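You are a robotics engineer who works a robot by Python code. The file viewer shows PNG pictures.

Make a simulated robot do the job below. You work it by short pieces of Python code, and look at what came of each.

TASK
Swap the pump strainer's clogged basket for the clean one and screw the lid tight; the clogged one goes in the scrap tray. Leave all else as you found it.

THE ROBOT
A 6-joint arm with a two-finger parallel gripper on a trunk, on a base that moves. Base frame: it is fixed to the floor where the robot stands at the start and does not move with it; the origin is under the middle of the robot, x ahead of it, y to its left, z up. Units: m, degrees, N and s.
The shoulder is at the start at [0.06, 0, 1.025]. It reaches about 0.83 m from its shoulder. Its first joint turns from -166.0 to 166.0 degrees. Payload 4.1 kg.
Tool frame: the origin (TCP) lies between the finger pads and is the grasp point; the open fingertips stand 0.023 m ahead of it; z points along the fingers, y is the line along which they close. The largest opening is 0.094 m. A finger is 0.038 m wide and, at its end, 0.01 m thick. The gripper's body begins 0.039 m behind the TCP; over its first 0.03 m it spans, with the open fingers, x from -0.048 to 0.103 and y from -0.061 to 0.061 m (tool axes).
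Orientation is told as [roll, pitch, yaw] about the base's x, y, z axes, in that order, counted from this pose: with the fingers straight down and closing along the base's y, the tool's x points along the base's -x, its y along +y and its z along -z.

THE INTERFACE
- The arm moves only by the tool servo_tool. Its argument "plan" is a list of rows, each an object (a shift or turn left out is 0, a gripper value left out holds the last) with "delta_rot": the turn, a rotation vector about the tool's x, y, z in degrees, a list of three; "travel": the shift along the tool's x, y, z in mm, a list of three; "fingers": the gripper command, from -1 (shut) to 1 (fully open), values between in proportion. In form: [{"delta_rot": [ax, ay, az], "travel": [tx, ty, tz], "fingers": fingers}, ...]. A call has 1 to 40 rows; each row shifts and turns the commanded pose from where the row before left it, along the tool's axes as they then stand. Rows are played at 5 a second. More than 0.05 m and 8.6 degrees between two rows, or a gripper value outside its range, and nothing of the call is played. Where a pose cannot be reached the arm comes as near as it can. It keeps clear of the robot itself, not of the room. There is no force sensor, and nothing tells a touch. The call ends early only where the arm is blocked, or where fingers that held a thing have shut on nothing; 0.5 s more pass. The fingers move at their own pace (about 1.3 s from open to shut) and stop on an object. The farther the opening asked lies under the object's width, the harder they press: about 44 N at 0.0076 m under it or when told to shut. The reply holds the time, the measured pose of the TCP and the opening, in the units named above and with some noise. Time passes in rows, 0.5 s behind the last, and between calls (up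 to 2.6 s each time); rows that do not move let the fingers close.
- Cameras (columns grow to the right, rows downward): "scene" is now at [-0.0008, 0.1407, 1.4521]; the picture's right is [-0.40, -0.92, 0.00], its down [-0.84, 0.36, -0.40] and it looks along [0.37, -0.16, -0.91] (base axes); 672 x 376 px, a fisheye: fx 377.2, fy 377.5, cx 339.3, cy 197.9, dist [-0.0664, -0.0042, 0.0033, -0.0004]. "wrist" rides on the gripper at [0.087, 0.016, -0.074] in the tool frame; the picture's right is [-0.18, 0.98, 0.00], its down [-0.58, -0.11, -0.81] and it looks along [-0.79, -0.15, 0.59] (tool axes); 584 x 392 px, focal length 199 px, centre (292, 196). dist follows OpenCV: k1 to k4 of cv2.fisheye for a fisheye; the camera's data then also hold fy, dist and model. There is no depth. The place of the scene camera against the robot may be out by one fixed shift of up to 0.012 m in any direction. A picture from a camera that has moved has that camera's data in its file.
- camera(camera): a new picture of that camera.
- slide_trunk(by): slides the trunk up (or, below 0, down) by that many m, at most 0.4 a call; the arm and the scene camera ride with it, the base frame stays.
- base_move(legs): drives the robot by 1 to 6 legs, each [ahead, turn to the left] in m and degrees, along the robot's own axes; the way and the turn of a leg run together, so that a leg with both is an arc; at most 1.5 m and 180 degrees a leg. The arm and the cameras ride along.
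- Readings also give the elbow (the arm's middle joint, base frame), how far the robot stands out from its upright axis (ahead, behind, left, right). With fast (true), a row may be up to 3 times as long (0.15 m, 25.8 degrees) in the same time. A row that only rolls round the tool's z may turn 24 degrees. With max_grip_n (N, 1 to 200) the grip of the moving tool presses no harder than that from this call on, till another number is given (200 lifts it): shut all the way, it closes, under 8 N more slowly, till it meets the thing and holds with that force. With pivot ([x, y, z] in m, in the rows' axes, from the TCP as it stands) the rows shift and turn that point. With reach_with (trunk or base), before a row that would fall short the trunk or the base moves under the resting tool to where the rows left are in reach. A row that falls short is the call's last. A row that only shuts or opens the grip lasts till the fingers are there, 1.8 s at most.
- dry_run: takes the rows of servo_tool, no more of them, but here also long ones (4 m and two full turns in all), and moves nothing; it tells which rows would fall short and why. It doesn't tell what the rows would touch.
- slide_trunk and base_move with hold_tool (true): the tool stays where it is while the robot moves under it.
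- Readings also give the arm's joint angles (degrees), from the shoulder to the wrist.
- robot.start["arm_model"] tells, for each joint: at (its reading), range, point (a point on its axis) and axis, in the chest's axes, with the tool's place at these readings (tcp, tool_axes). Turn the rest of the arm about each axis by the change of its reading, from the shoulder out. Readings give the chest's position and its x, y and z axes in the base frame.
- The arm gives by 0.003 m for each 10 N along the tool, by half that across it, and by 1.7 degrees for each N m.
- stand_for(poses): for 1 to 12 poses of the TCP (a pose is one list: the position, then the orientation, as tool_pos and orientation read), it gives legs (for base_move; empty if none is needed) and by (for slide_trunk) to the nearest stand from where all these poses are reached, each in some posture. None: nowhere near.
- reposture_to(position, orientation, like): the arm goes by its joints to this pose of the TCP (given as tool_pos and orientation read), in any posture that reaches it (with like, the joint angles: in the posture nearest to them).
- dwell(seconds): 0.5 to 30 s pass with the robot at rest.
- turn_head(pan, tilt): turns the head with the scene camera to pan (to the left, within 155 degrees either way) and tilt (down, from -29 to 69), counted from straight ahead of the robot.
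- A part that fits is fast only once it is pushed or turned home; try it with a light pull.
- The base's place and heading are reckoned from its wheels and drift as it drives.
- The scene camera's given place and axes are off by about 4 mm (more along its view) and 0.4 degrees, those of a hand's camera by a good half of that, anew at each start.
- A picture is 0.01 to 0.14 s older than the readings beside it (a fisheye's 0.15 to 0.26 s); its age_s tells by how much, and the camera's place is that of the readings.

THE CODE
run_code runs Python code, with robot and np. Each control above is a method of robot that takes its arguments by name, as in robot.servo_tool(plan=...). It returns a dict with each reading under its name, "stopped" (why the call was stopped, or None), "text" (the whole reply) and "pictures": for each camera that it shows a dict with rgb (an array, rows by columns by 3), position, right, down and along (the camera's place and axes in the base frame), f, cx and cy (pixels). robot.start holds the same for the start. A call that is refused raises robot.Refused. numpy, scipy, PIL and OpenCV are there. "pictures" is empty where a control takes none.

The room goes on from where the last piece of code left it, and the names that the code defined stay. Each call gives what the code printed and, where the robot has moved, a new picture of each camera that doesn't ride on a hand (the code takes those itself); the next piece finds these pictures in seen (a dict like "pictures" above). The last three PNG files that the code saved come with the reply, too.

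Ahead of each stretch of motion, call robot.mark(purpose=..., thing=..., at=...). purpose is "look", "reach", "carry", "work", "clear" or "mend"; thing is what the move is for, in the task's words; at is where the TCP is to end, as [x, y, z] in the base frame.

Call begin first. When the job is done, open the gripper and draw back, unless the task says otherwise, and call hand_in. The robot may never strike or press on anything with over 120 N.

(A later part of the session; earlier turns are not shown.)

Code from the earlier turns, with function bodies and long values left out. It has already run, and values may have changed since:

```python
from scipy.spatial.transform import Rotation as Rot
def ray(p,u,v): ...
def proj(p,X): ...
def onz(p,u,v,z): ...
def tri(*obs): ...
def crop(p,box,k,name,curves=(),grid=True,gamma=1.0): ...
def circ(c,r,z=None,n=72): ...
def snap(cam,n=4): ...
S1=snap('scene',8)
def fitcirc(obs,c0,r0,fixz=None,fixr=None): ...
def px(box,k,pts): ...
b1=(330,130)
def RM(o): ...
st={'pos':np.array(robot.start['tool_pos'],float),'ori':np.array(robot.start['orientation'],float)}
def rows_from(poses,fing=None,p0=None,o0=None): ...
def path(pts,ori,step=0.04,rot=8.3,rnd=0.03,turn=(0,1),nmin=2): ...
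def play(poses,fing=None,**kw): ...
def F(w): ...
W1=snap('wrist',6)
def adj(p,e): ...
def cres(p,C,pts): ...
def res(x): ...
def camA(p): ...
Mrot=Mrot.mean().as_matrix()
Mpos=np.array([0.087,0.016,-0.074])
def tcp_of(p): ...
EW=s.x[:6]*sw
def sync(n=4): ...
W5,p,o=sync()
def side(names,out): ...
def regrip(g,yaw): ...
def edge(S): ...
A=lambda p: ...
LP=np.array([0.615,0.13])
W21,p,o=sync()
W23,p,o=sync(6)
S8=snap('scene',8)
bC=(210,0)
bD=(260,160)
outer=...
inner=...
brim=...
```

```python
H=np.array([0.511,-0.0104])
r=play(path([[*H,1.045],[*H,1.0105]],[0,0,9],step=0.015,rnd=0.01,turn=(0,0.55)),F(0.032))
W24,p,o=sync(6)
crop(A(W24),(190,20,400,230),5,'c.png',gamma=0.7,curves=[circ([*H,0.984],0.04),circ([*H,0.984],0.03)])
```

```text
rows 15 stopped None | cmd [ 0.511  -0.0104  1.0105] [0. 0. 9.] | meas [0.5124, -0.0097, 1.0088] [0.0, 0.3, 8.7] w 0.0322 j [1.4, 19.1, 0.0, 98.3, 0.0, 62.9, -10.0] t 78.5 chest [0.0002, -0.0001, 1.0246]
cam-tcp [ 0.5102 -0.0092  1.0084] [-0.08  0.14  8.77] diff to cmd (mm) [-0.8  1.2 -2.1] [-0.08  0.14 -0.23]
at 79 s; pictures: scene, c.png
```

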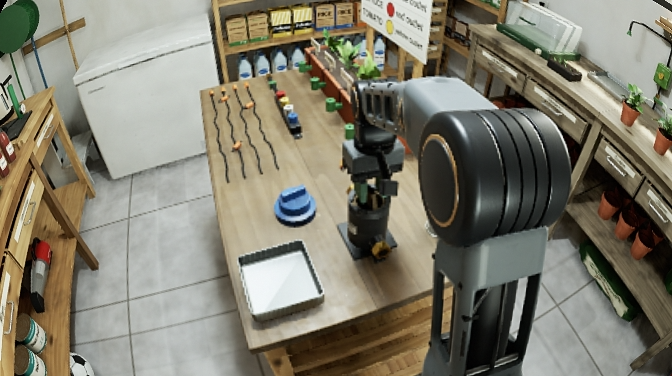

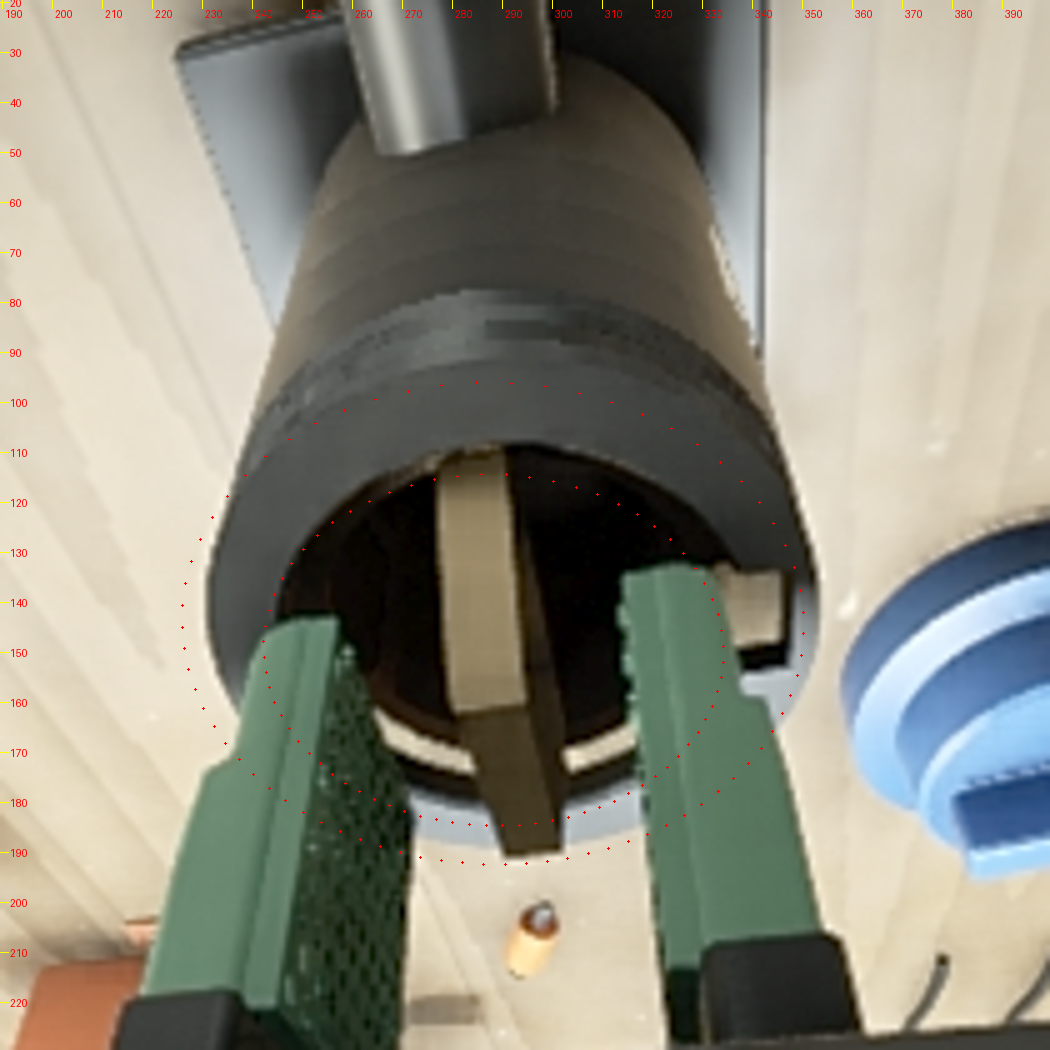

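```python
def camat(pos,ori,rgb=None,e=None):
    R=RM(ori);B=R@Mrot
    q={'position':np.array(pos,float)+R@Mpos,'right':B[:,0],'down':B[:,1],'along':B[:,2],'f':199.1,'cx':292.,'cy':196.,'rgb':rgb}
    return adj(q,EW if e is None else e)
V=camat([0,0,0],[0,0,0])
bE=(190,20)
o24=px(bE,5,[(206,605),(225,515),(300,420),(400,368),(490,356),(600,372),(700,420),(780,505),(818,605),(805,680),(780,725),(620,838),(420,838),(220,690)])
i24=px(bE,5,[(275,600),(300,540),(360,482),(440,450),(510,442),(600,461),(680,510),(722,560),(420,789),(480,801),(580,795),(635,772)])
print('outer',fitcirc([(V,o24)],[0,0,-0.026],0.04,fixr=0.04),'inner',fitcirc([(V,i24)],[0,0,-0.026],0.03,fixr=0.03))
print('W23 outer',fitcirc([(V,outer[0][1])],[0,0,-0.09],0.04,fixr=0.04),fitcirc([(V,inner[0][1])],[0,0,-0.09],0.04,fixr=0.03))
for a in [(455,714),(526,704),(565,851),(505,858)]: print(onz(V,*px(bE,5,[a])[0],-0.005).round(4))
for a in [(337,617),(622,572)]: print('tip',onz(V,*px(bE,5,[a])[0],-0.023).round(4))
```

```text
outer (array([ 0.0001,  0.0008, -0.027 ]), 0.04, 0.95) inner (array([-0.0011,  0.0004, -0.0272]), 0.03, 0.26)
W23 outer (array([-0.0064,  0.0054, -0.0914]), 0.04, 0.28) (array([-0.0073,  0.0055, -0.0915]), 0.03, 0.25)
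[-0.013  -0.0028 -0.005 ]
[-0.0131  0.0052 -0.005 ]
[ 0.0137  0.0057 -0.005 ]
[ 0.0137 -0.0023 -0.005 ]
tip [-0.0146 -0.0178 -0.023 ]
tip [-0.0147  0.017  -0.023 ]
at 79 s; pictures: none, as the robot has not moved
```

```python
g=st['pos']+[-0.0002,0.0012,0]
r=play([(g,st['ori']),(g,st['ori'])],[F(0.025),-1],max_grip_n=35)
W25,p,o=sync()
robot.mark(purpose='carry',thing='clogged basket',at=[0.427,0.18,0.985])
r=play(path([g+[0,0,0.03]],[0,0,9],step=0.012))
W26,p,o=sync()
crop(W25,(190,20,400,230),3,'/tmp/1.jpg',gamma=0.7);crop(W26,(190,20,400,230),3,'/tmp/2.jpg',gamma=0.7)
side(['/tmp/1.jpg','/tmp/2.jpg'],'a.png')
```

```text
rows 2 stopped None | cmd [ 0.5108 -0.0092  1.0105] [0. 0. 9.] | meas [0.511, -0.0092, 1.0077] [0.0, 0.2, 8.7] w 0.0072 j [1.2, 19.1, 0.0, 98.3, -0.1, 62.8, -9.9] t 80.0 chest [0.0002, -0.0001, 1.0246]
cam-tcp [ 0.5106 -0.008   1.0099] [-0.09  0.08  8.71] diff to cmd (mm) [-0.2  1.2 -0.6] [-0.09  0.08 -0.29]
rows 5 stopped None | cmd [ 0.5108 -0.0092  1.0405] [0. 0. 9.] | meas [0.5118, -0.0099, 1.0396] [0.0, 0.2, 8.7] w 0.0071 j [1.2, 17.2, 0.0, 95.4, -0.1, 67.6, -9.8] t 81.4 chest [0.0002, -0.0001, 1.0246]
cam-tcp [ 0.5102 -0.0093  1.0401] [0.06 0.22 8.75] diff to cmd (mm) [-0.6 -0.1 -0.4] [ 0.06  0.22 -0.25]
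at 81 s; pictures: scene, a.png
```

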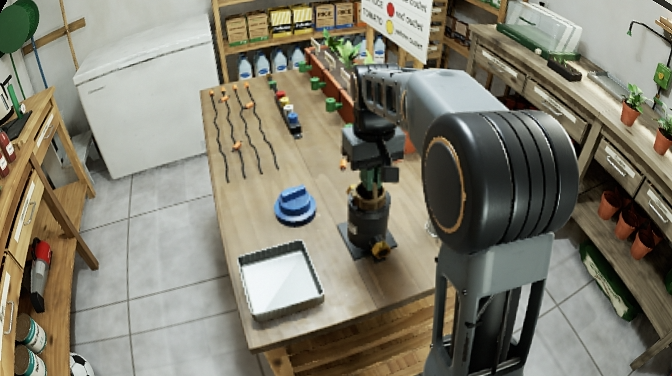

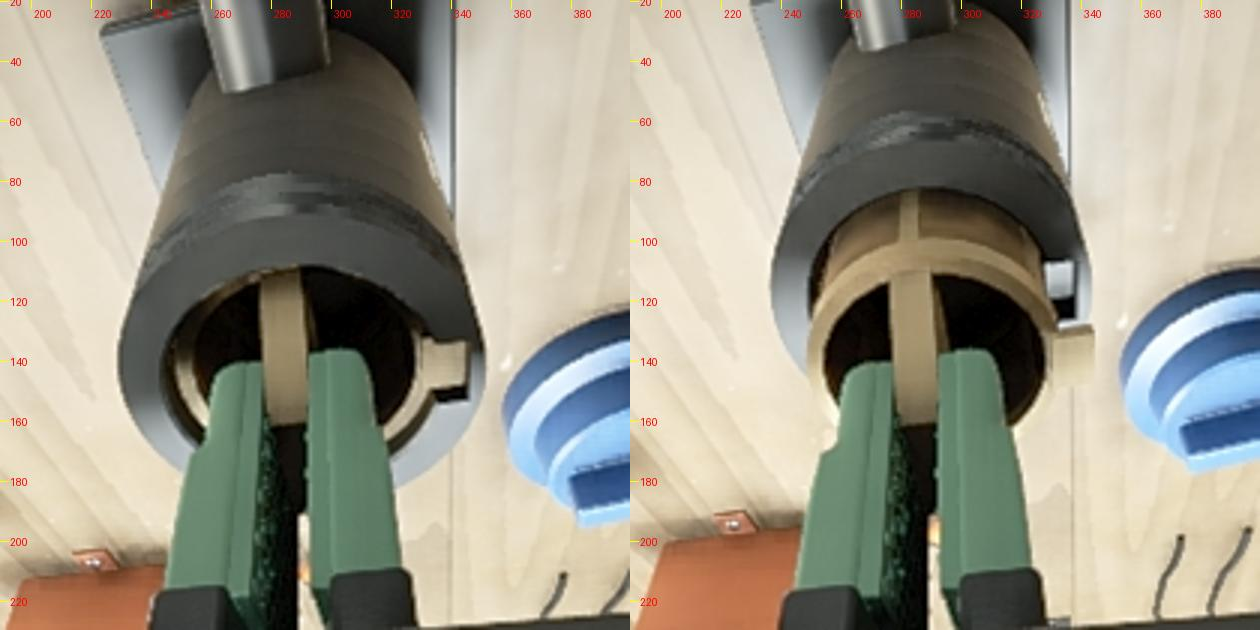

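```python
bF=(385,25)
rimobs=[(A(W1),px(bF,8,[(254,735),(275,790),(320,818),(380,827),(450,820),(500,806),(720,675),(770,615),(805,560),(822,415),(790,372),(275,650),(330,570),(400,500)])),
 (A(S1),px(b1,7,[(707,485),(725,530),(770,558),(830,568),(885,548),(908,510),(722,448)])),
 (A(W5),px((0,0),2,[(938,135),(950,168),(980,179),(1020,170),(1055,151),(1150,72),(950,85),(985,40)]))]
print('rim',fitcirc(rimobs,[.495,-.171,.951],.029),fitcirc(rimobs,[.495,-.171,.951],.029,fixr=0.0288))
for n,a,b in [('h1',(608,864),(1111,167)),('h2',(697,830),(1150,143)),('h3',(703,695),(1137,78)),('h4',(607,690),(1094,102))]:
    print(n,tri((A(W1),*px(bF,8,[a])[0]),(A(W5),*px((0,0),2,[b])[0])),onz(A(W1),*px(bF,8,[a])[0],0.976).round(4))
for a in [(928,397),(915,500)]: print('lug',onz(A(W1),*px(bF,8,[a])[0],0.952).round(4))
T=np.array([0.423,0.181])
P=path([[g[0],g[1],1.135],[0.455,0.112,1.125],[*T,1.06],[*T,1.0]],[0,0,-45],step=0.03,rnd=0.028,turn=(0.27,0.85))
print(np.array([[*p,o[2]] for p,o in P]).round(3))
print(robot.dry_run(plan=rows_from(P))['text'])
r=play(P)
W27,p,o=sync()
crop(W27,(0,0,584,392),2,'a.png')
S9=snap('scene',8)
crop(S9,(200,140,420,340),5,'b.png',gamma=0.8)
```

```text
rim (array([ 0.4938, -0.1692,  0.9548]), np.float64(0.0304), 1.33) (array([ 0.4953, -0.1665,  0.958 ]), 0.0288, 1.84)
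h1 (array([ 0.492 , -0.1582,  1.0007]), [0.0006, 0.0006]) [ 0.4728 -0.1833  0.976 ]
h2 (array([ 0.4963, -0.1641,  1.001 ]), [0.001, 0.001]) [ 0.4775 -0.1911  0.976 ]
h3 (array([ 0.485 , -0.1946,  0.9571]), [0.0019, 0.0019]) [ 0.4959 -0.1792  0.976 ]
h4 (array([ 0.507 , -0.153 ,  0.9918]), [0.0006, 0.0006]) [ 0.4969 -0.1678  0.976 ]
lug [ 0.5168 -0.2022  0.952 ]
lug [ 0.5053 -0.2099  0.952 ]
[[  0.511  -0.009   1.052   9.   ]
 [  0.511  -0.009   1.073   9.   ]
 [  0.511  -0.009   1.101   9.   ]
 [  0.508  -0.003   1.127   9.   ]
 [  0.497   0.021   1.133   5.087]
 [  0.485   0.046   1.13   -1.913]
 [  0.474   0.071   1.128  -8.914]
 [  0.462   0.097   1.126 -15.914]
 [  0.451   0.12    1.116 -22.914]
 [  0.442   0.14    1.099 -29.914]
 [  0.433   0.159   1.08  -36.915]
 [  0.426   0.175   1.059 -43.915]
 [  0.423   0.181   1.032 -45.   ]
 [  0.423   0.181   1.011 -45.   ]
 [  0.423   0.181   1.    -45.   ]]
every row is in reach
rows 15 stopped None | cmd [0.423 0.181 1.   ] [  0.   0. -45.] | meas [0.4263, 0.1806, 0.9985] [-0.2, -0.2, -45.0] w 0.0071 j [-26.5, 12.4, 0.0, 109.5, -0.3, 58.2, 71.7] t 84.8 chest [0.0002, -0.0001, 1.0247]
cam-tcp [0.425  0.1812 0.9987] [ -0.22  -0.27 -44.94] diff to cmd (mm) [ 2.   0.2 -1.3] [-0.22 -0.27  0.06]
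at 85 s; pictures: scene, a.png, b.png
```

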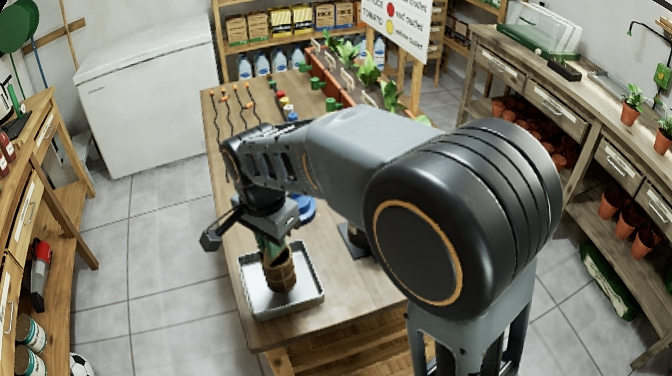

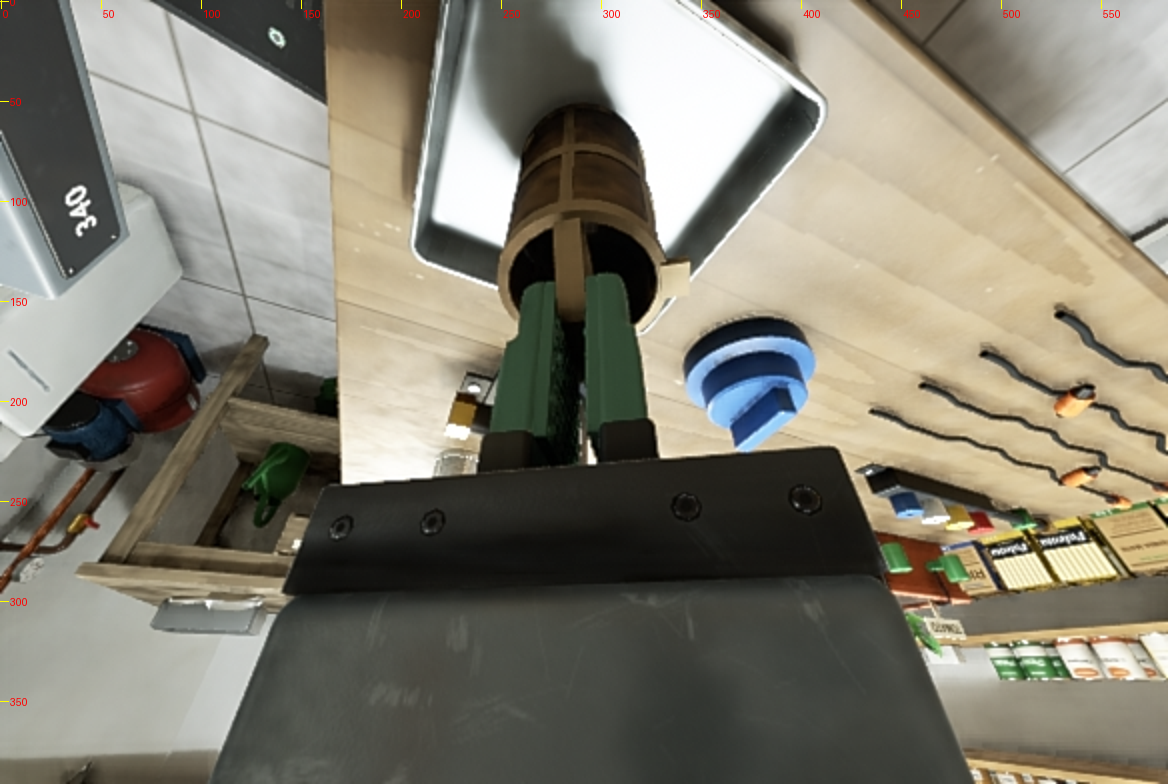

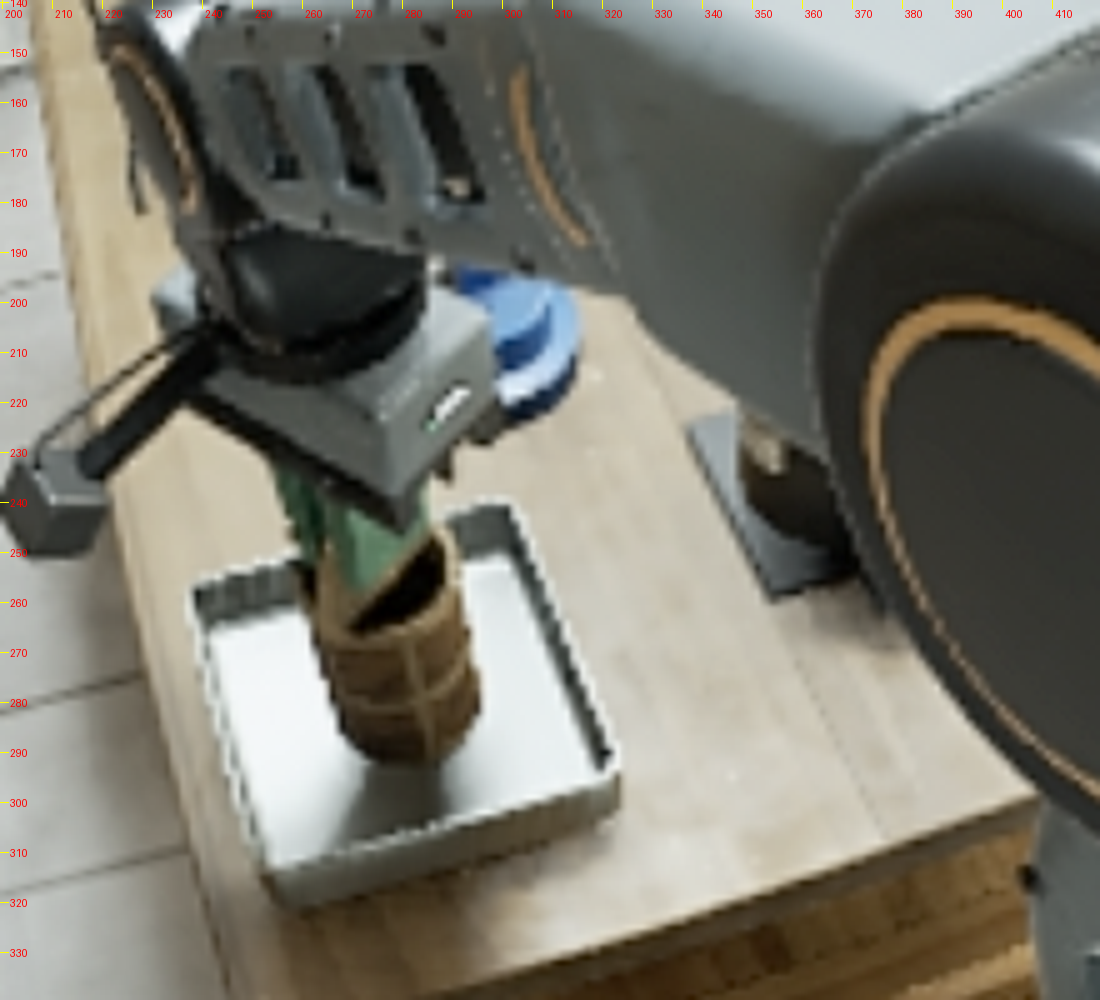

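```python
crop(camat([0,0,0],[0,0,0],W27['rgb']),(230,40,360,180),7,'c.png',gamma=0.55,curves=[circ([0,0,-0.030],0.0288,n=36),circ([0,0,-0.115],0.0288,n=36)])
crop(A(S9),(240,230,320,320),10,'b.png',gamma=0.6,curves=[circ([*T,1-0.030],0.0288,n=36),circ([*T,1-0.115],0.0288,n=36)])
```

```text
at 85 s; pictures: c.png, b.png
```

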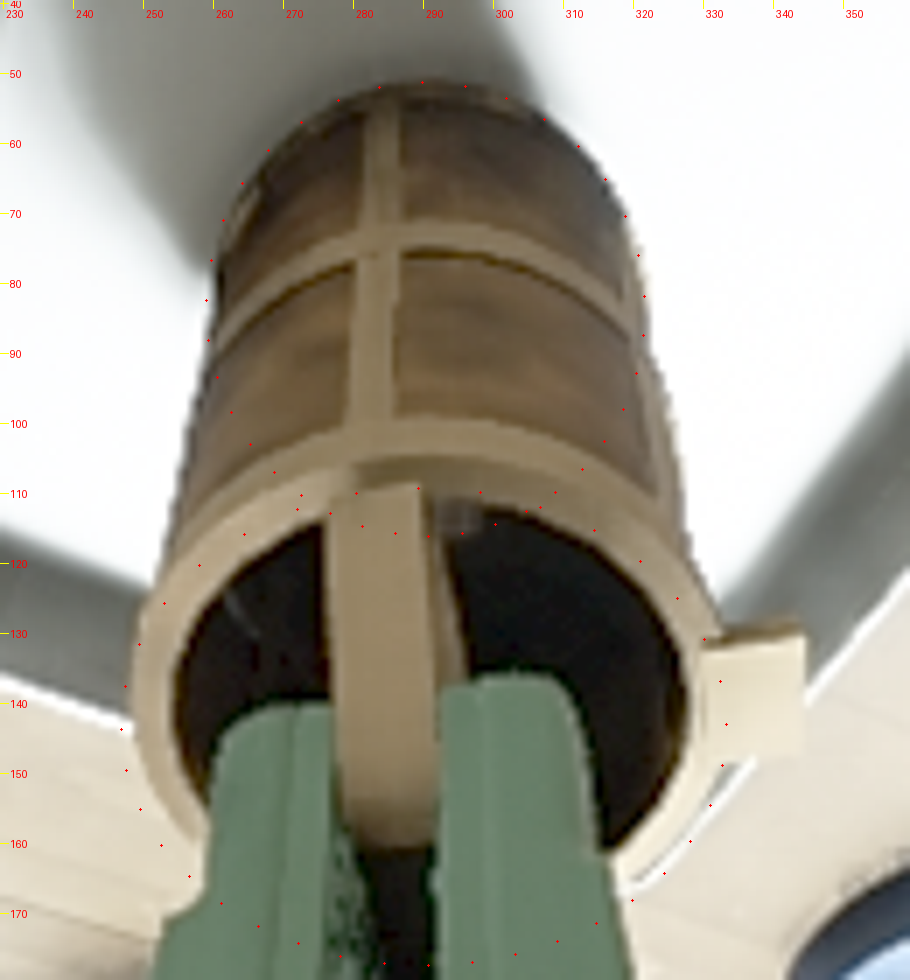

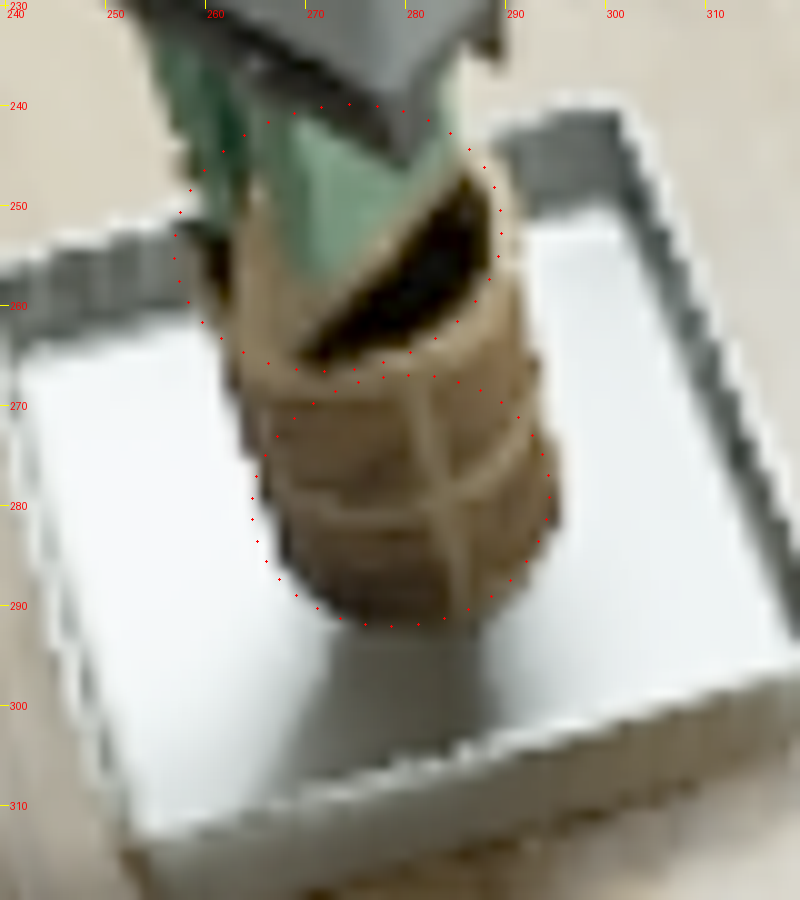

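```python
r=play(path([[*T,0.9825]],[0,0,-45],step=0.007))
W28,p,o=sync()
crop(W27,(190,0,430,200),3,'/tmp/1.jpg',gamma=0.7);crop(W28,(190,0,430,200),3,'/tmp/2.jpg',gamma=0.7)
side(['/tmp/1.jpg','/tmp/2.jpg'],'a.png')
```

```text
rows 5 stopped None | cmd [0.423  0.181  0.9825] [  0.   0. -45.] | meas [0.4249, 0.1815, 0.9923] [0.3, -0.3, -44.9] w 0.0071 j [-26.4, 13.0, 0.0, 110.0, -0.1, 56.8, 71.5] t 86.1 chest [0.0005, -0.0013, 1.025]
cam-tcp [0.4253 0.1819 0.9931] [  0.36  -0.32 -44.98] diff to cmd (mm) [ 2.3  0.9 10.6] [ 0.36 -0.32  0.02]
at 86 s; pictures: scene, a.png
```

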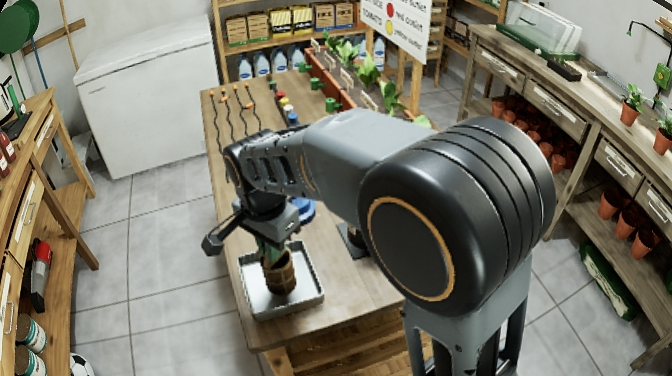

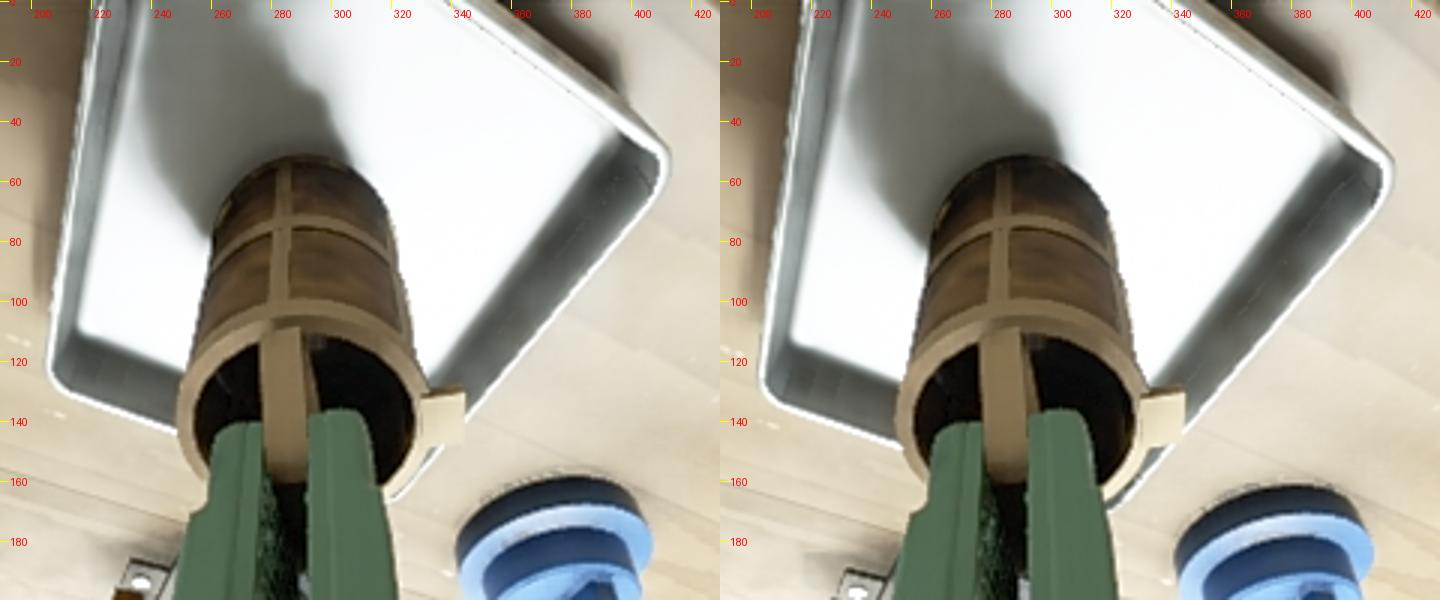

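```python
robot.mark(purpose='clear',thing='clogged basket',at=[*T,1.05])
g=np.array([*T,0.9925])
r=play([(g-[0,0,0.004],st['ori']),(g,st['ori']),(g,st['ori'])],[None,None,F(0.04)])
B=np.array([0.494,-0.169])
robot.mark(purpose='reach',thing='clean basket',at=[*B,0.985])
P=path([[*T,1.07],[0.485,-0.13,1.065],[*B,1.03]],[0,0,-147.3],step=0.035,rnd=0.03,turn=(0.12,0.95))
print(robot.dry_run(plan=rows_from(P))['text'])
r=play(P)
W29,p,o=sync(6)
crop(W29,(0,0,584,392),2,'a.png')
crop(W29,(230,20,360,160),7,'c.png',gamma=2)
```

```text
rows 3 stopped None | cmd [0.423  0.181  0.9925] [  0.   0. -45.] | meas [0.4244, 0.1809, 0.992] [0.1, -0.2, -45.0] w 0.0399 j [-26.4, 12.7, 0.0, 110.2, -0.1, 57.0, 71.4] t 87.4 chest [-0.0008, -0.0004, 1.0256]
every row is in reach
rows 17 stopped None | cmd [ 0.494 -0.169  1.03 ] [   0.     0.  -147.3] | meas [0.492, -0.1696, 1.0293] [-0.3, 0.1, -147.8] w 0.0399 j [21.6, 20.2, 0.0, 92.9, 0.3, 67.1, 126.0] t 91.3 chest [-0.0009, -0.0004, 1.0257]
cam-tcp [ 0.4922 -0.1712  1.0312] [  -0.2    -0.03 -147.65] diff to cmd (mm) [-1.8 -2.2  1.2] [-0.2  -0.03 -0.35]
at 91 s; pictures: scene, a.png, c.png
```

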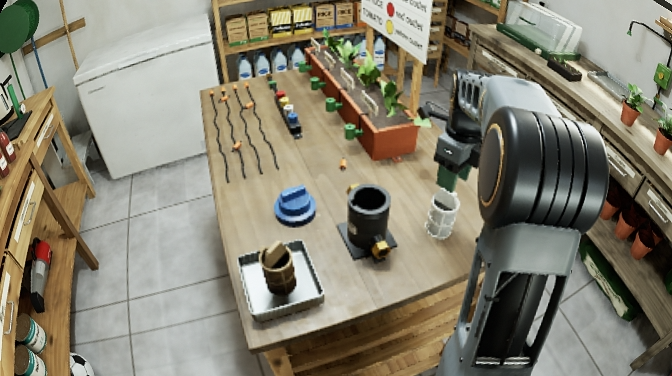

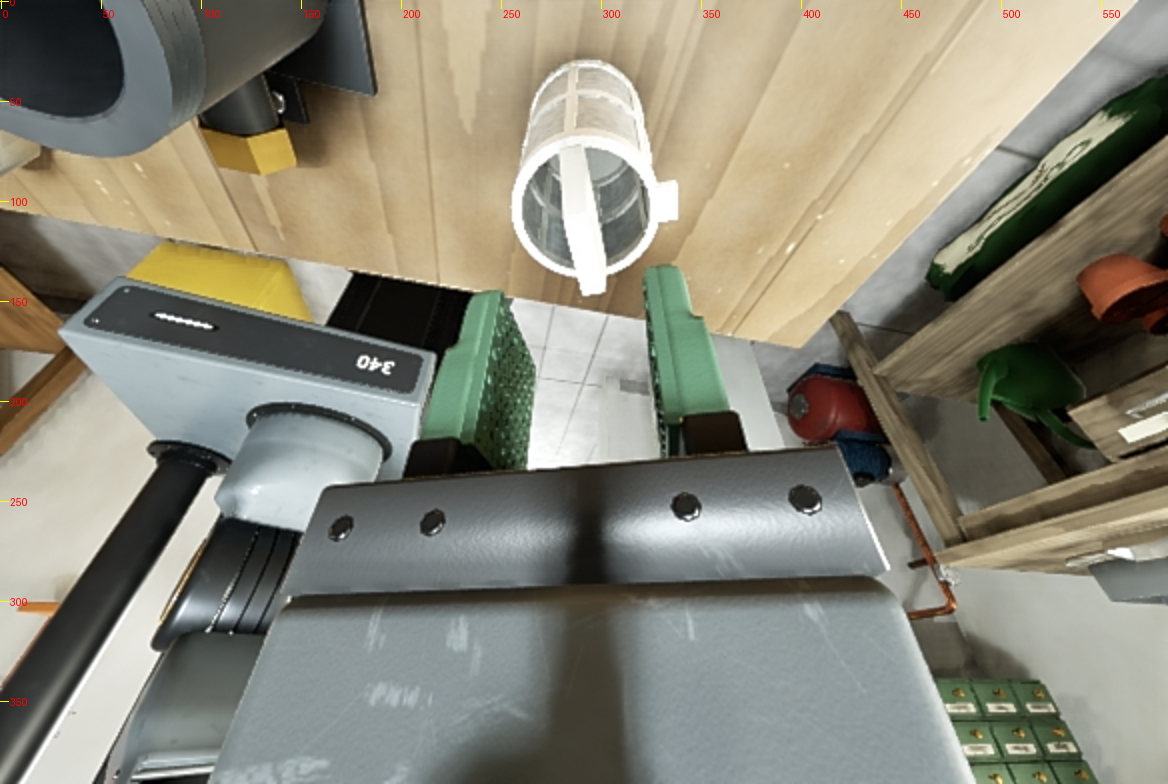

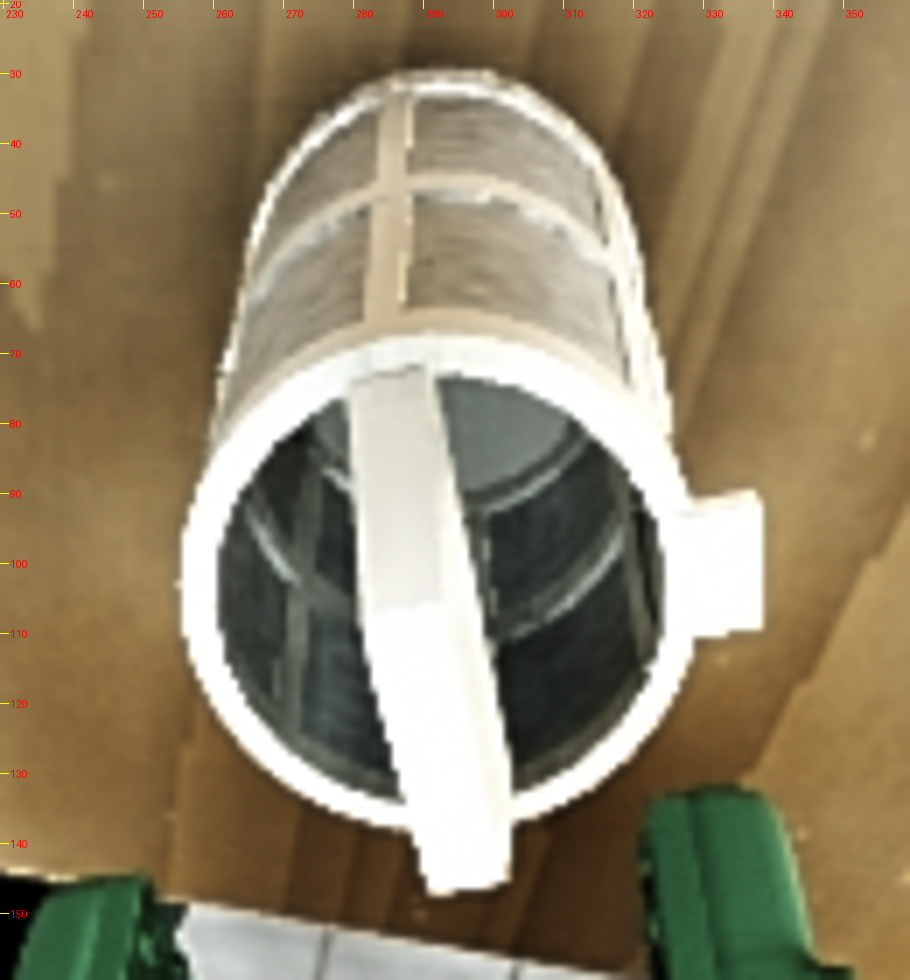

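```python
bG=(230,20);bH=(230,40)
o29=px(bG,7,[(181,580),(195,490),(240,410),(320,352),(440,332),(560,360),(650,435),(690,660),(650,735),(590,790),(530,820),(390,827),(310,800),(240,745),(195,665)])
i29=px(bG,7,[(217,580),(235,495),(290,420),(340,392),(460,375),(560,402),(630,470),(664,580),(650,670),(600,745),(530,790),(390,795),(300,755),(240,680)])
print('outer',fitcirc([(V,o29)],[0,0,-0.07],0.03,fixr=0.0288));
c,_,_=fitcirc([(V,o29)],[0,0,-0.07],0.03,fixr=0.0288)
print('inner',fitcirc([(V,i29)],[0,0,-0.07],0.025,fixz=c[2]),fitcirc([(V,i29)],[0,0,-0.07],0.025,fixr=0.025))
o27=px(bH,7,[(132,690),(145,610),(200,530),(280,478),(430,455),(560,485),(660,555),(145,770),(190,840),(690,810),(650,865)])
i27=px(bH,7,[(174,690),(195,615),(250,552),(315,517),(490,505),(580,540),(655,610),(686,700),(670,780),(620,850),(195,775)])
print('old outer',fitcirc([(V,o27)],[0,0,-0.03],0.03,fixr=0.0288),'old inner',fitcirc([(V,i27)],[0,0,-0.03],0.03,fixr=0.025))
for a in [(362,615),(443,603),(508,882),(428,896)]: print('top',onz(V,*px(bG,7,[a])[0],c[2]+0.026).round(4))
for a in [(350,380),(428,366)]: print('foot',onz(V,*px(bG,7,[a])[0],c[2]).round(4))
for a in [(763,500),(763,628)]: print('lug',onz(V,*px(bG,7,[a])[0],c[2]).round(4))
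for a in [(804,636),(802,752)]: print('old lug',onz(V,*px(bH,7,[a])[0],-0.032).round(4))
for a in [(435,380),(513,795)]: print('lower edge',onz(V,*px(bG,7,[a])[0],c[2]-0.006).round(4))
b29=px(bG,7,[(250,240),(280,160),(340,100),(450,68),(550,100),(610,170),(640,260)])
print('bottom',fitcirc([(V,b29)],[0,0,-0.16],0.03,fixz=-0.162))
```

```text
outer (array([-0.0052,  0.0027, -0.0712]), 0.0288, 0.41)
inner (array([-0.0057,  0.0029, -0.0712]), np.float64(0.0248), 0.39) (array([-0.0049,  0.0027, -0.0725]), 0.025, 0.39)
old outer (array([-0.0006,  0.0003, -0.0338]), 0.0288, 0.6) old inner (array([-0.0002,  0.0006, -0.0345]), 0.025, 0.42)
top [-0.0218 -0.0016 -0.0452]
top [-0.0216  0.0058 -0.0452]
top [ 0.0109  0.0071 -0.0452]
top [ 0.0112 -0.0018 -0.0452]
foot [-0.0309 -0.0015 -0.0712]
foot [-0.0307  0.0062 -0.0712]
lug [-0.0119  0.0378 -0.0712]
lug [ 0.0024  0.0379 -0.0712]
old lug [-0.007   0.0361 -0.032 ]
old lug [ 0.0065  0.0362 -0.032 ]
lower edge [-0.0269  0.0062 -0.0772]
lower edge [ 0.0236  0.007  -0.0772]
bottom (array([-0.0009,  0.0026, -0.162 ]), np.float64(0.03), 0.14)
at 91 s; pictures: none, as the robot has not moved
```

```python
def hand(d): return Rot.from_euler('z',st['ori'][2],degrees=True).apply(d)
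g=st['pos']+hand([-0.0045,0.0028,-0.0415])
P=path([g+[0,0,0.025],g],[0,0,-146.8],step=0.014,rnd=0.008)
r=play(P,F(0.03))
W30,p,o=sync()
r=play([(g,st['ori'])],-1)
W31,p,o=sync()
crop(W30,(230,40,360,200),5,'/tmp/1.jpg',gamma=2);crop(W31,(230,40,360,200),5,'/tmp/2.jpg',gamma=2)
side(['/tmp/1.jpg','/tmp/2.jpg'],'a.png')
```

```text
rows 5 stopped None | cmd [ 0.4993 -0.1689  0.9885] [   0.     0.  -146.8] | meas [0.4989, -0.1682, 0.9867] [-0.3, 0.1, -147.3] w 0.0288 j [21.2, 23.7, 0.0, 95.3, 0.2, 61.1, 126.0] t 92.9 chest [-0.0008, -0.0005, 1.0256]
cam-tcp [ 0.4982 -0.1693  0.9887] [  -0.29   -0.01 -147.11] diff to cmd (mm) [-1.1 -0.4  0.2] [-0.29 -0.01 -0.31]
rows 1 stopped None | cmd [ 0.4993 -0.1689  0.9885] [   0.     0.  -146.8] | meas [0.4989, -0.1681, 0.9866] [-0.3, 0.1, -147.3] w 0.0067 j [21.1, 23.7, 0.0, 95.3, 0.2, 61.1, 126.0] t 94.1 chest [-0.0008, -0.0005, 1.0256]
cam-tcp [ 0.4982 -0.1692  0.9887] [  -0.29   -0.02 -147.12] diff to cmd (mm) [-1.1 -0.3  0.2] [-0.29 -0.02 -0.32]
at 94 s; pictures: scene, a.png
```

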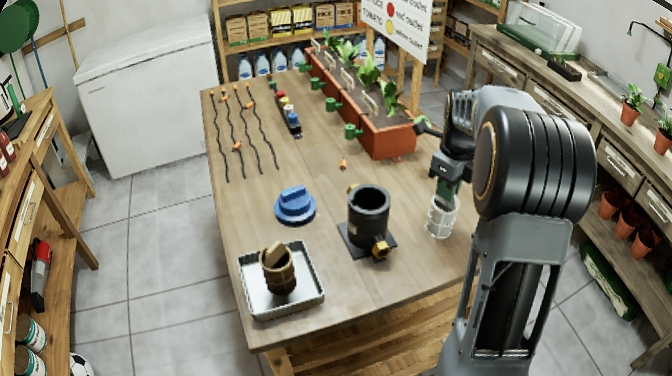

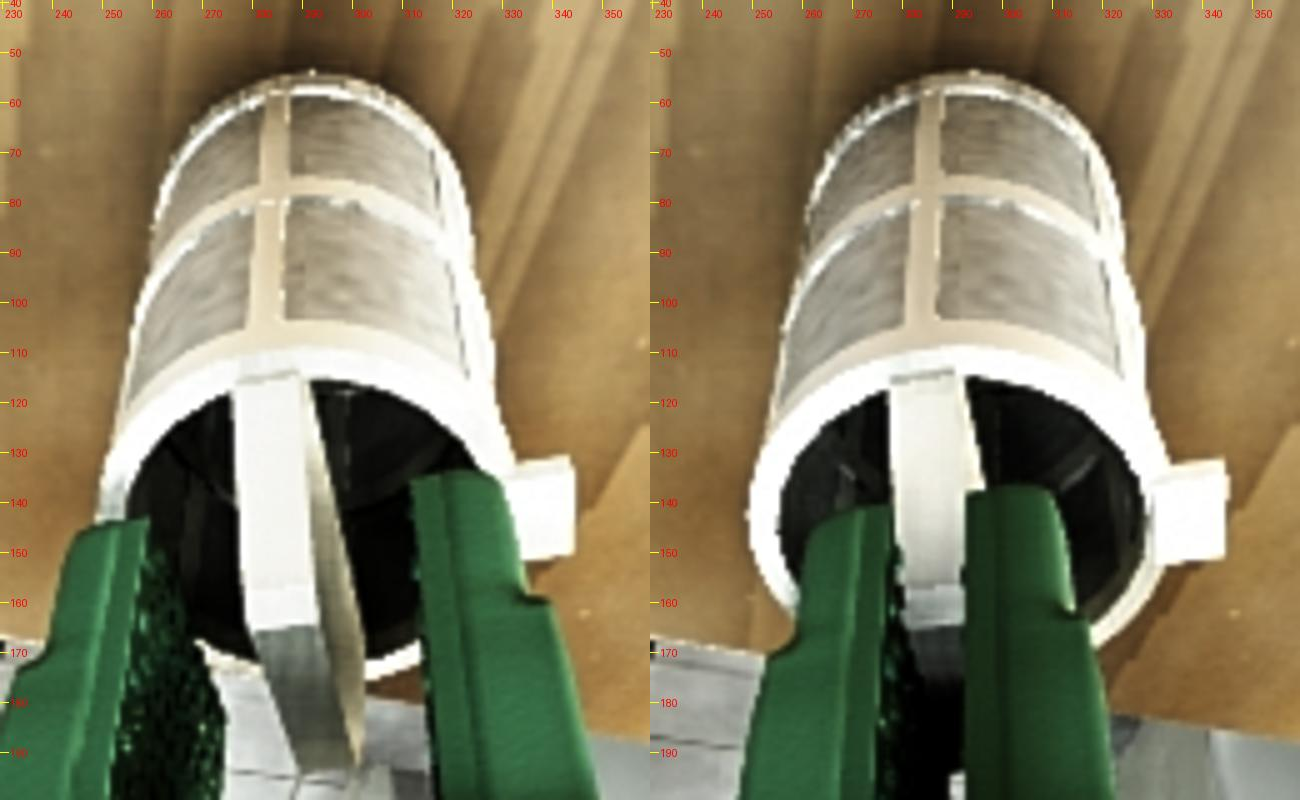

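```python
H=np.array([0.5108,-0.0098])
robot.mark(purpose='carry',thing='clean basket',at=[*H,1.008])
P=path([[g[0],g[1],1.06],[0.503,-0.115,1.14],[*H,1.14],[*H,1.115]],[0,0,9],step=0.03,rnd=0.03,turn=(0.08,0.92))
print(np.array([[*p,o[2]] for p,o in P]).round(3))
print(robot.dry_run(plan=rows_from(P))['text'])
r=play(P)
W32,p,o=sync(6)
crop(W32,(230,0,360,180),6,'c.png',gamma=1)
S10=snap('scene',8)
crop(S10,(335,130,405,230),10,'b.png',gamma=0.8)
```

```text
[[   0.499   -0.169    1.    -146.8  ]
 [   0.499   -0.169    1.016 -143.573]
 [   0.499   -0.169    1.029 -135.276]
 [   0.499   -0.168    1.042 -126.979]
 [   0.5     -0.166    1.054 -118.682]
 [   0.5     -0.162    1.066 -110.385]
 [   0.5     -0.156    1.078 -102.088]
 [   0.501   -0.15     1.089  -93.791]
 [   0.501   -0.142    1.099  -85.494]
 [   0.502   -0.135    1.11   -77.197]
 [   0.502   -0.128    1.12   -68.9  ]
 [   0.503   -0.119    1.129  -60.603]
 [   0.504   -0.108    1.136  -52.306]
 [   0.504   -0.096    1.139  -44.009]
 [   0.505   -0.083    1.14   -35.712]
 [   0.506   -0.07     1.14   -27.415]
 [   0.507   -0.058    1.14   -19.118]
 [   0.508   -0.045    1.14   -10.821]
 [   0.509   -0.032    1.14    -2.524]
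 [   0.51    -0.02     1.138    5.773]
 [   0.511   -0.01     1.127    9.   ]
 [   0.511   -0.01     1.115    9.   ]]
every row is in reach
rows 22 stopped None | cmd [ 0.5108 -0.0098  1.115 ] [0. 0. 9.] | meas [0.5114, -0.0118, 1.1141] [0.1, 0.0, 8.8] w 0.0067 j [1.5, 14.6, 0.0, 86.1, 0.1, 79.3, -10.2] t 99.1 chest [-0.0009, -0.0005, 1.0256]
cam-tcp [ 0.5103 -0.0103  1.1147] [ 0.16 -0.04  8.71] diff to cmd (mm) [-0.5 -0.5 -0.3] [ 0.16 -0.04 -0.29]
at 99 s; pictures: scene, c.png, b.png
```

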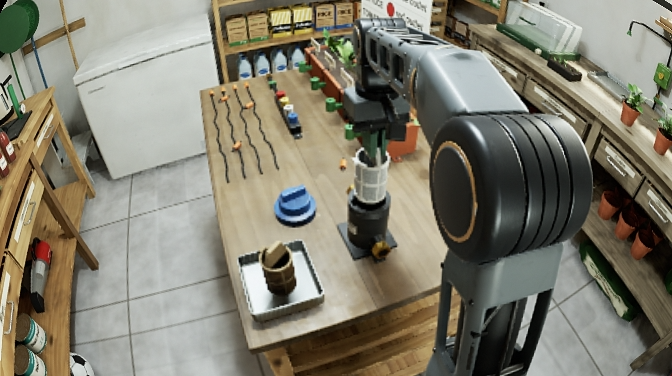

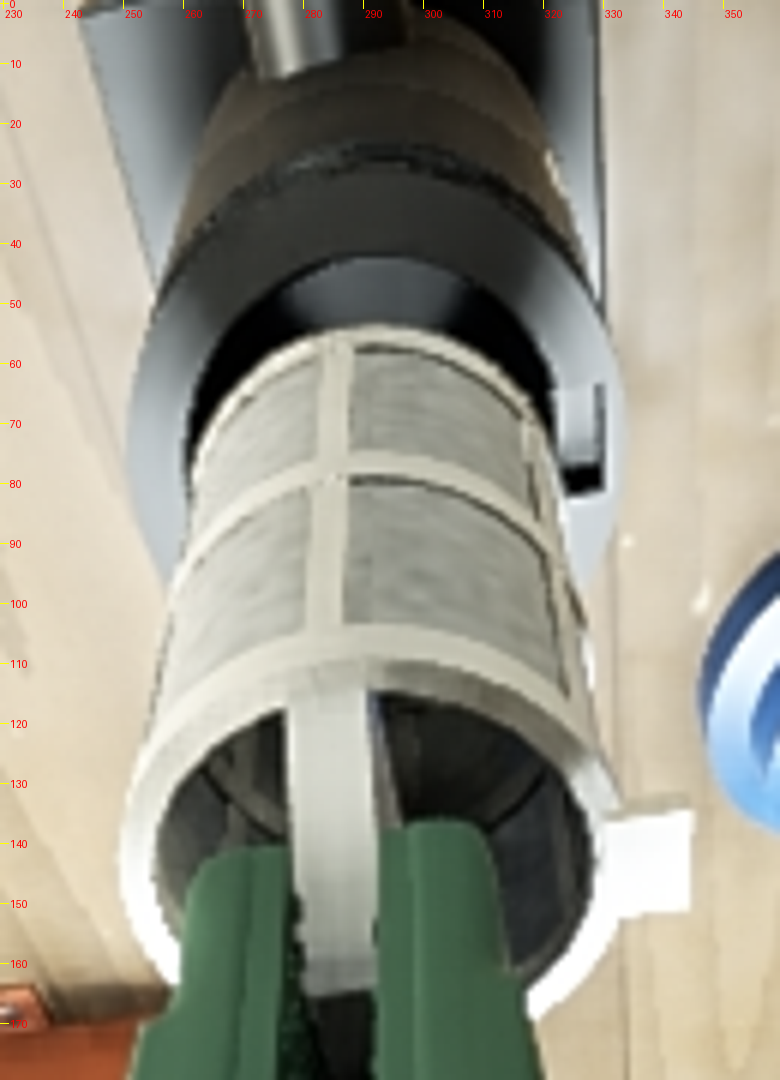

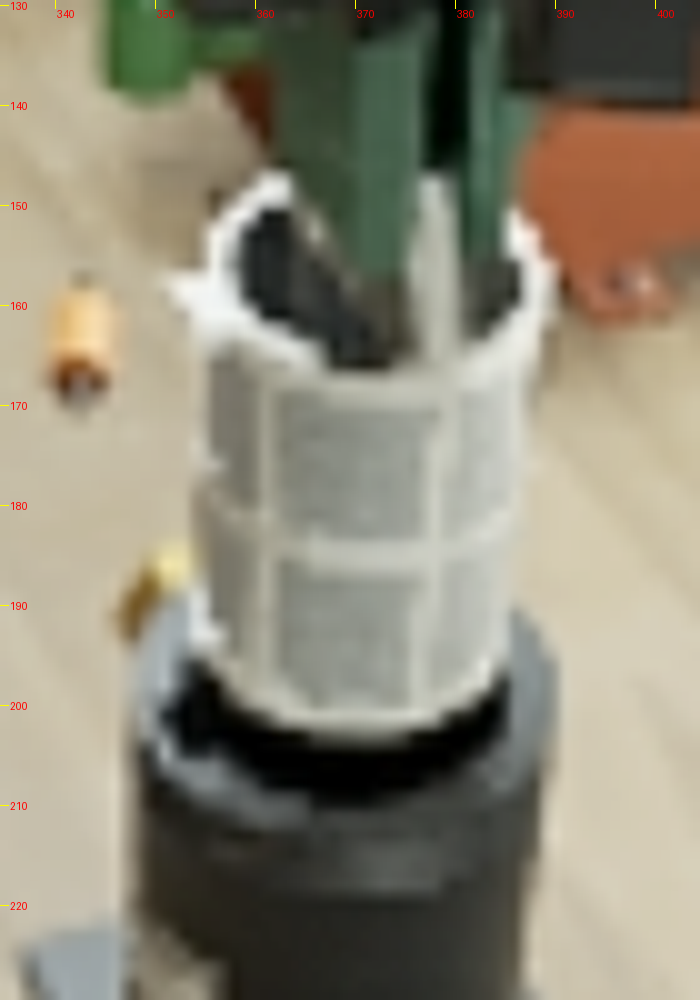

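```python
crop(W32,(245,15,345,105),11,'c.png',gamma=0.55)
bI=(230,0)
ho=px(bI,6,[(126,440),(135,365),(135,515),(165,580),(626,420),(615,350),(612,520),(588,575)])
hi=px(bI,6,[(186,440),(198,370),(240,310),(305,268),(380,256),(460,273),(520,320),(555,385)])
bb=px(bI,6,[(192,470),(215,415),(270,358),(330,330),(385,324),(450,338),(510,378),(548,430)])
print('outer',fitcirc([(V,ho)],[0,0,-0.13],0.04,fixz=-0.1314))
print('bore',fitcirc([(V,hi)],[0,0,-0.13],0.03,fixz=-0.1314),fitcirc([(V,hi)],[0,0,-0.13],0.03,fixz=-0.1314,fixr=0.03))
for z in (-0.117,-0.1205):print('bottom',fitcirc([(V,bb)],[0,0,-0.12],0.03,fixz=z),fitcirc([(V,bb)],[0,0,-0.12],0.03,fixz=z,fixr=0.0286))
ro=px(bI,6,[(119,880),(135,790),(185,720),(260,675),(370,658),(470,678),(560,735),(135,950),(170,1003),(600,950),(560,1000)])
print('rim',fitcirc([(V,ro)],[0,0,-0.03],0.03,fixr=0.0288))
for a in [(604,382),(604,490),(566,496)]: print('notch',onz(V,*px(bI,6,[a])[0],-0.1314).round(4))
for a in [(692,818),(689,911)]: print('lug',onz(V,*px(bI,6,[a])[0],-0.031).round(4))
```

```text
outer (array([ 0.0001,  0.0017, -0.1314]), np.float64(0.0401), 0.16)
bore (array([ 0.0011,  0.0014, -0.1314]), np.float64(0.0312), 0.33) (array([-0.0004,  0.0015, -0.1314]), 0.03, 0.59)
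bottom (array([ 0.0038,  0.0012, -0.117 ]), np.float64(0.0301), 0.03) (array([ 0.002 ,  0.0014, -0.117 ]), 0.0286, 0.49)
bottom (array([ 0.0055,  0.0009, -0.1205]), np.float64(0.0306), 0.03) (array([ 0.003 ,  0.0011, -0.1205]), 0.0286, 0.67)
rim (array([ 0.0009,  0.0004, -0.031 ]), 0.0288, 0.69)
notch [-0.0072  0.0386 -0.1314]
notch [ 0.0086  0.0381 -0.1314]
notch [ 0.0084  0.032  -0.1314]
lug [-0.0036  0.0363 -0.031 ]
lug [ 0.0096  0.0363 -0.031 ]
at 99 s; pictures: c.png
```

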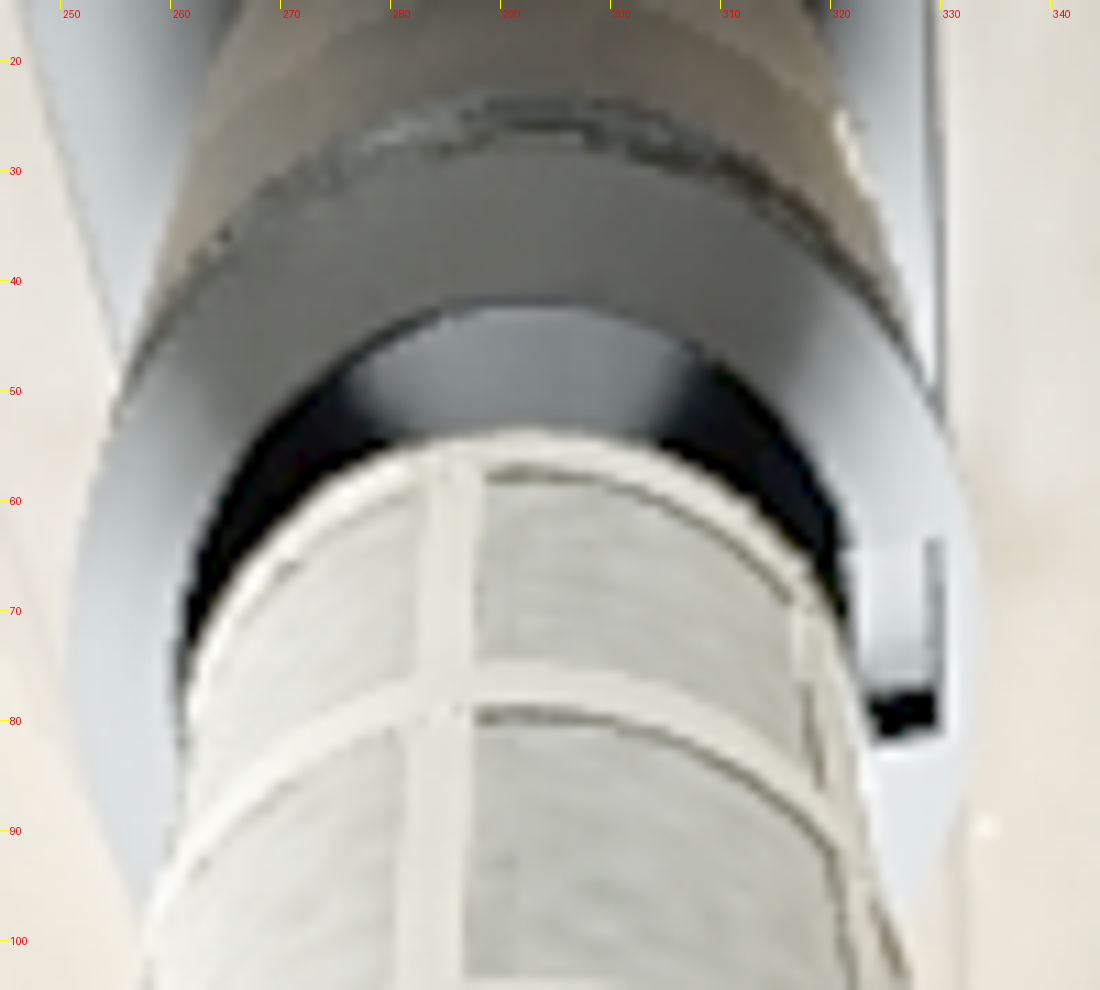

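```python
g=st['pos']+hand([-0.0008,0.0004,0])
r=play(path([[g[0],g[1],1.11],[g[0],g[1],1.09]],[0,0,9],step=0.008,rnd=0.002))
W33,p,o=sync(6)
crop(W33,(230,0,360,180),6,'c.png',gamma=0.8)
```

```text
rows 5 stopped None | cmd [ 0.5099 -0.0095  1.09  ] [0. 0. 9.] | meas [0.5084, -0.0103, 1.0889] [0.1, 0.0, 8.8] w 0.0071 j [1.4, 14.8, 0.0, 90.1, 0.1, 75.1, -10.1] t 100.6 chest [-0.0011, -0.0005, 1.0255]
cam-tcp [ 0.5089 -0.0103  1.09  ] [ 0.23 -0.07  8.7 ] diff to cmd (mm) [-1.  -0.8  0. ] [ 0.23 -0.07 -0.3 ]
at 101 s; pictures: scene, c.png
```

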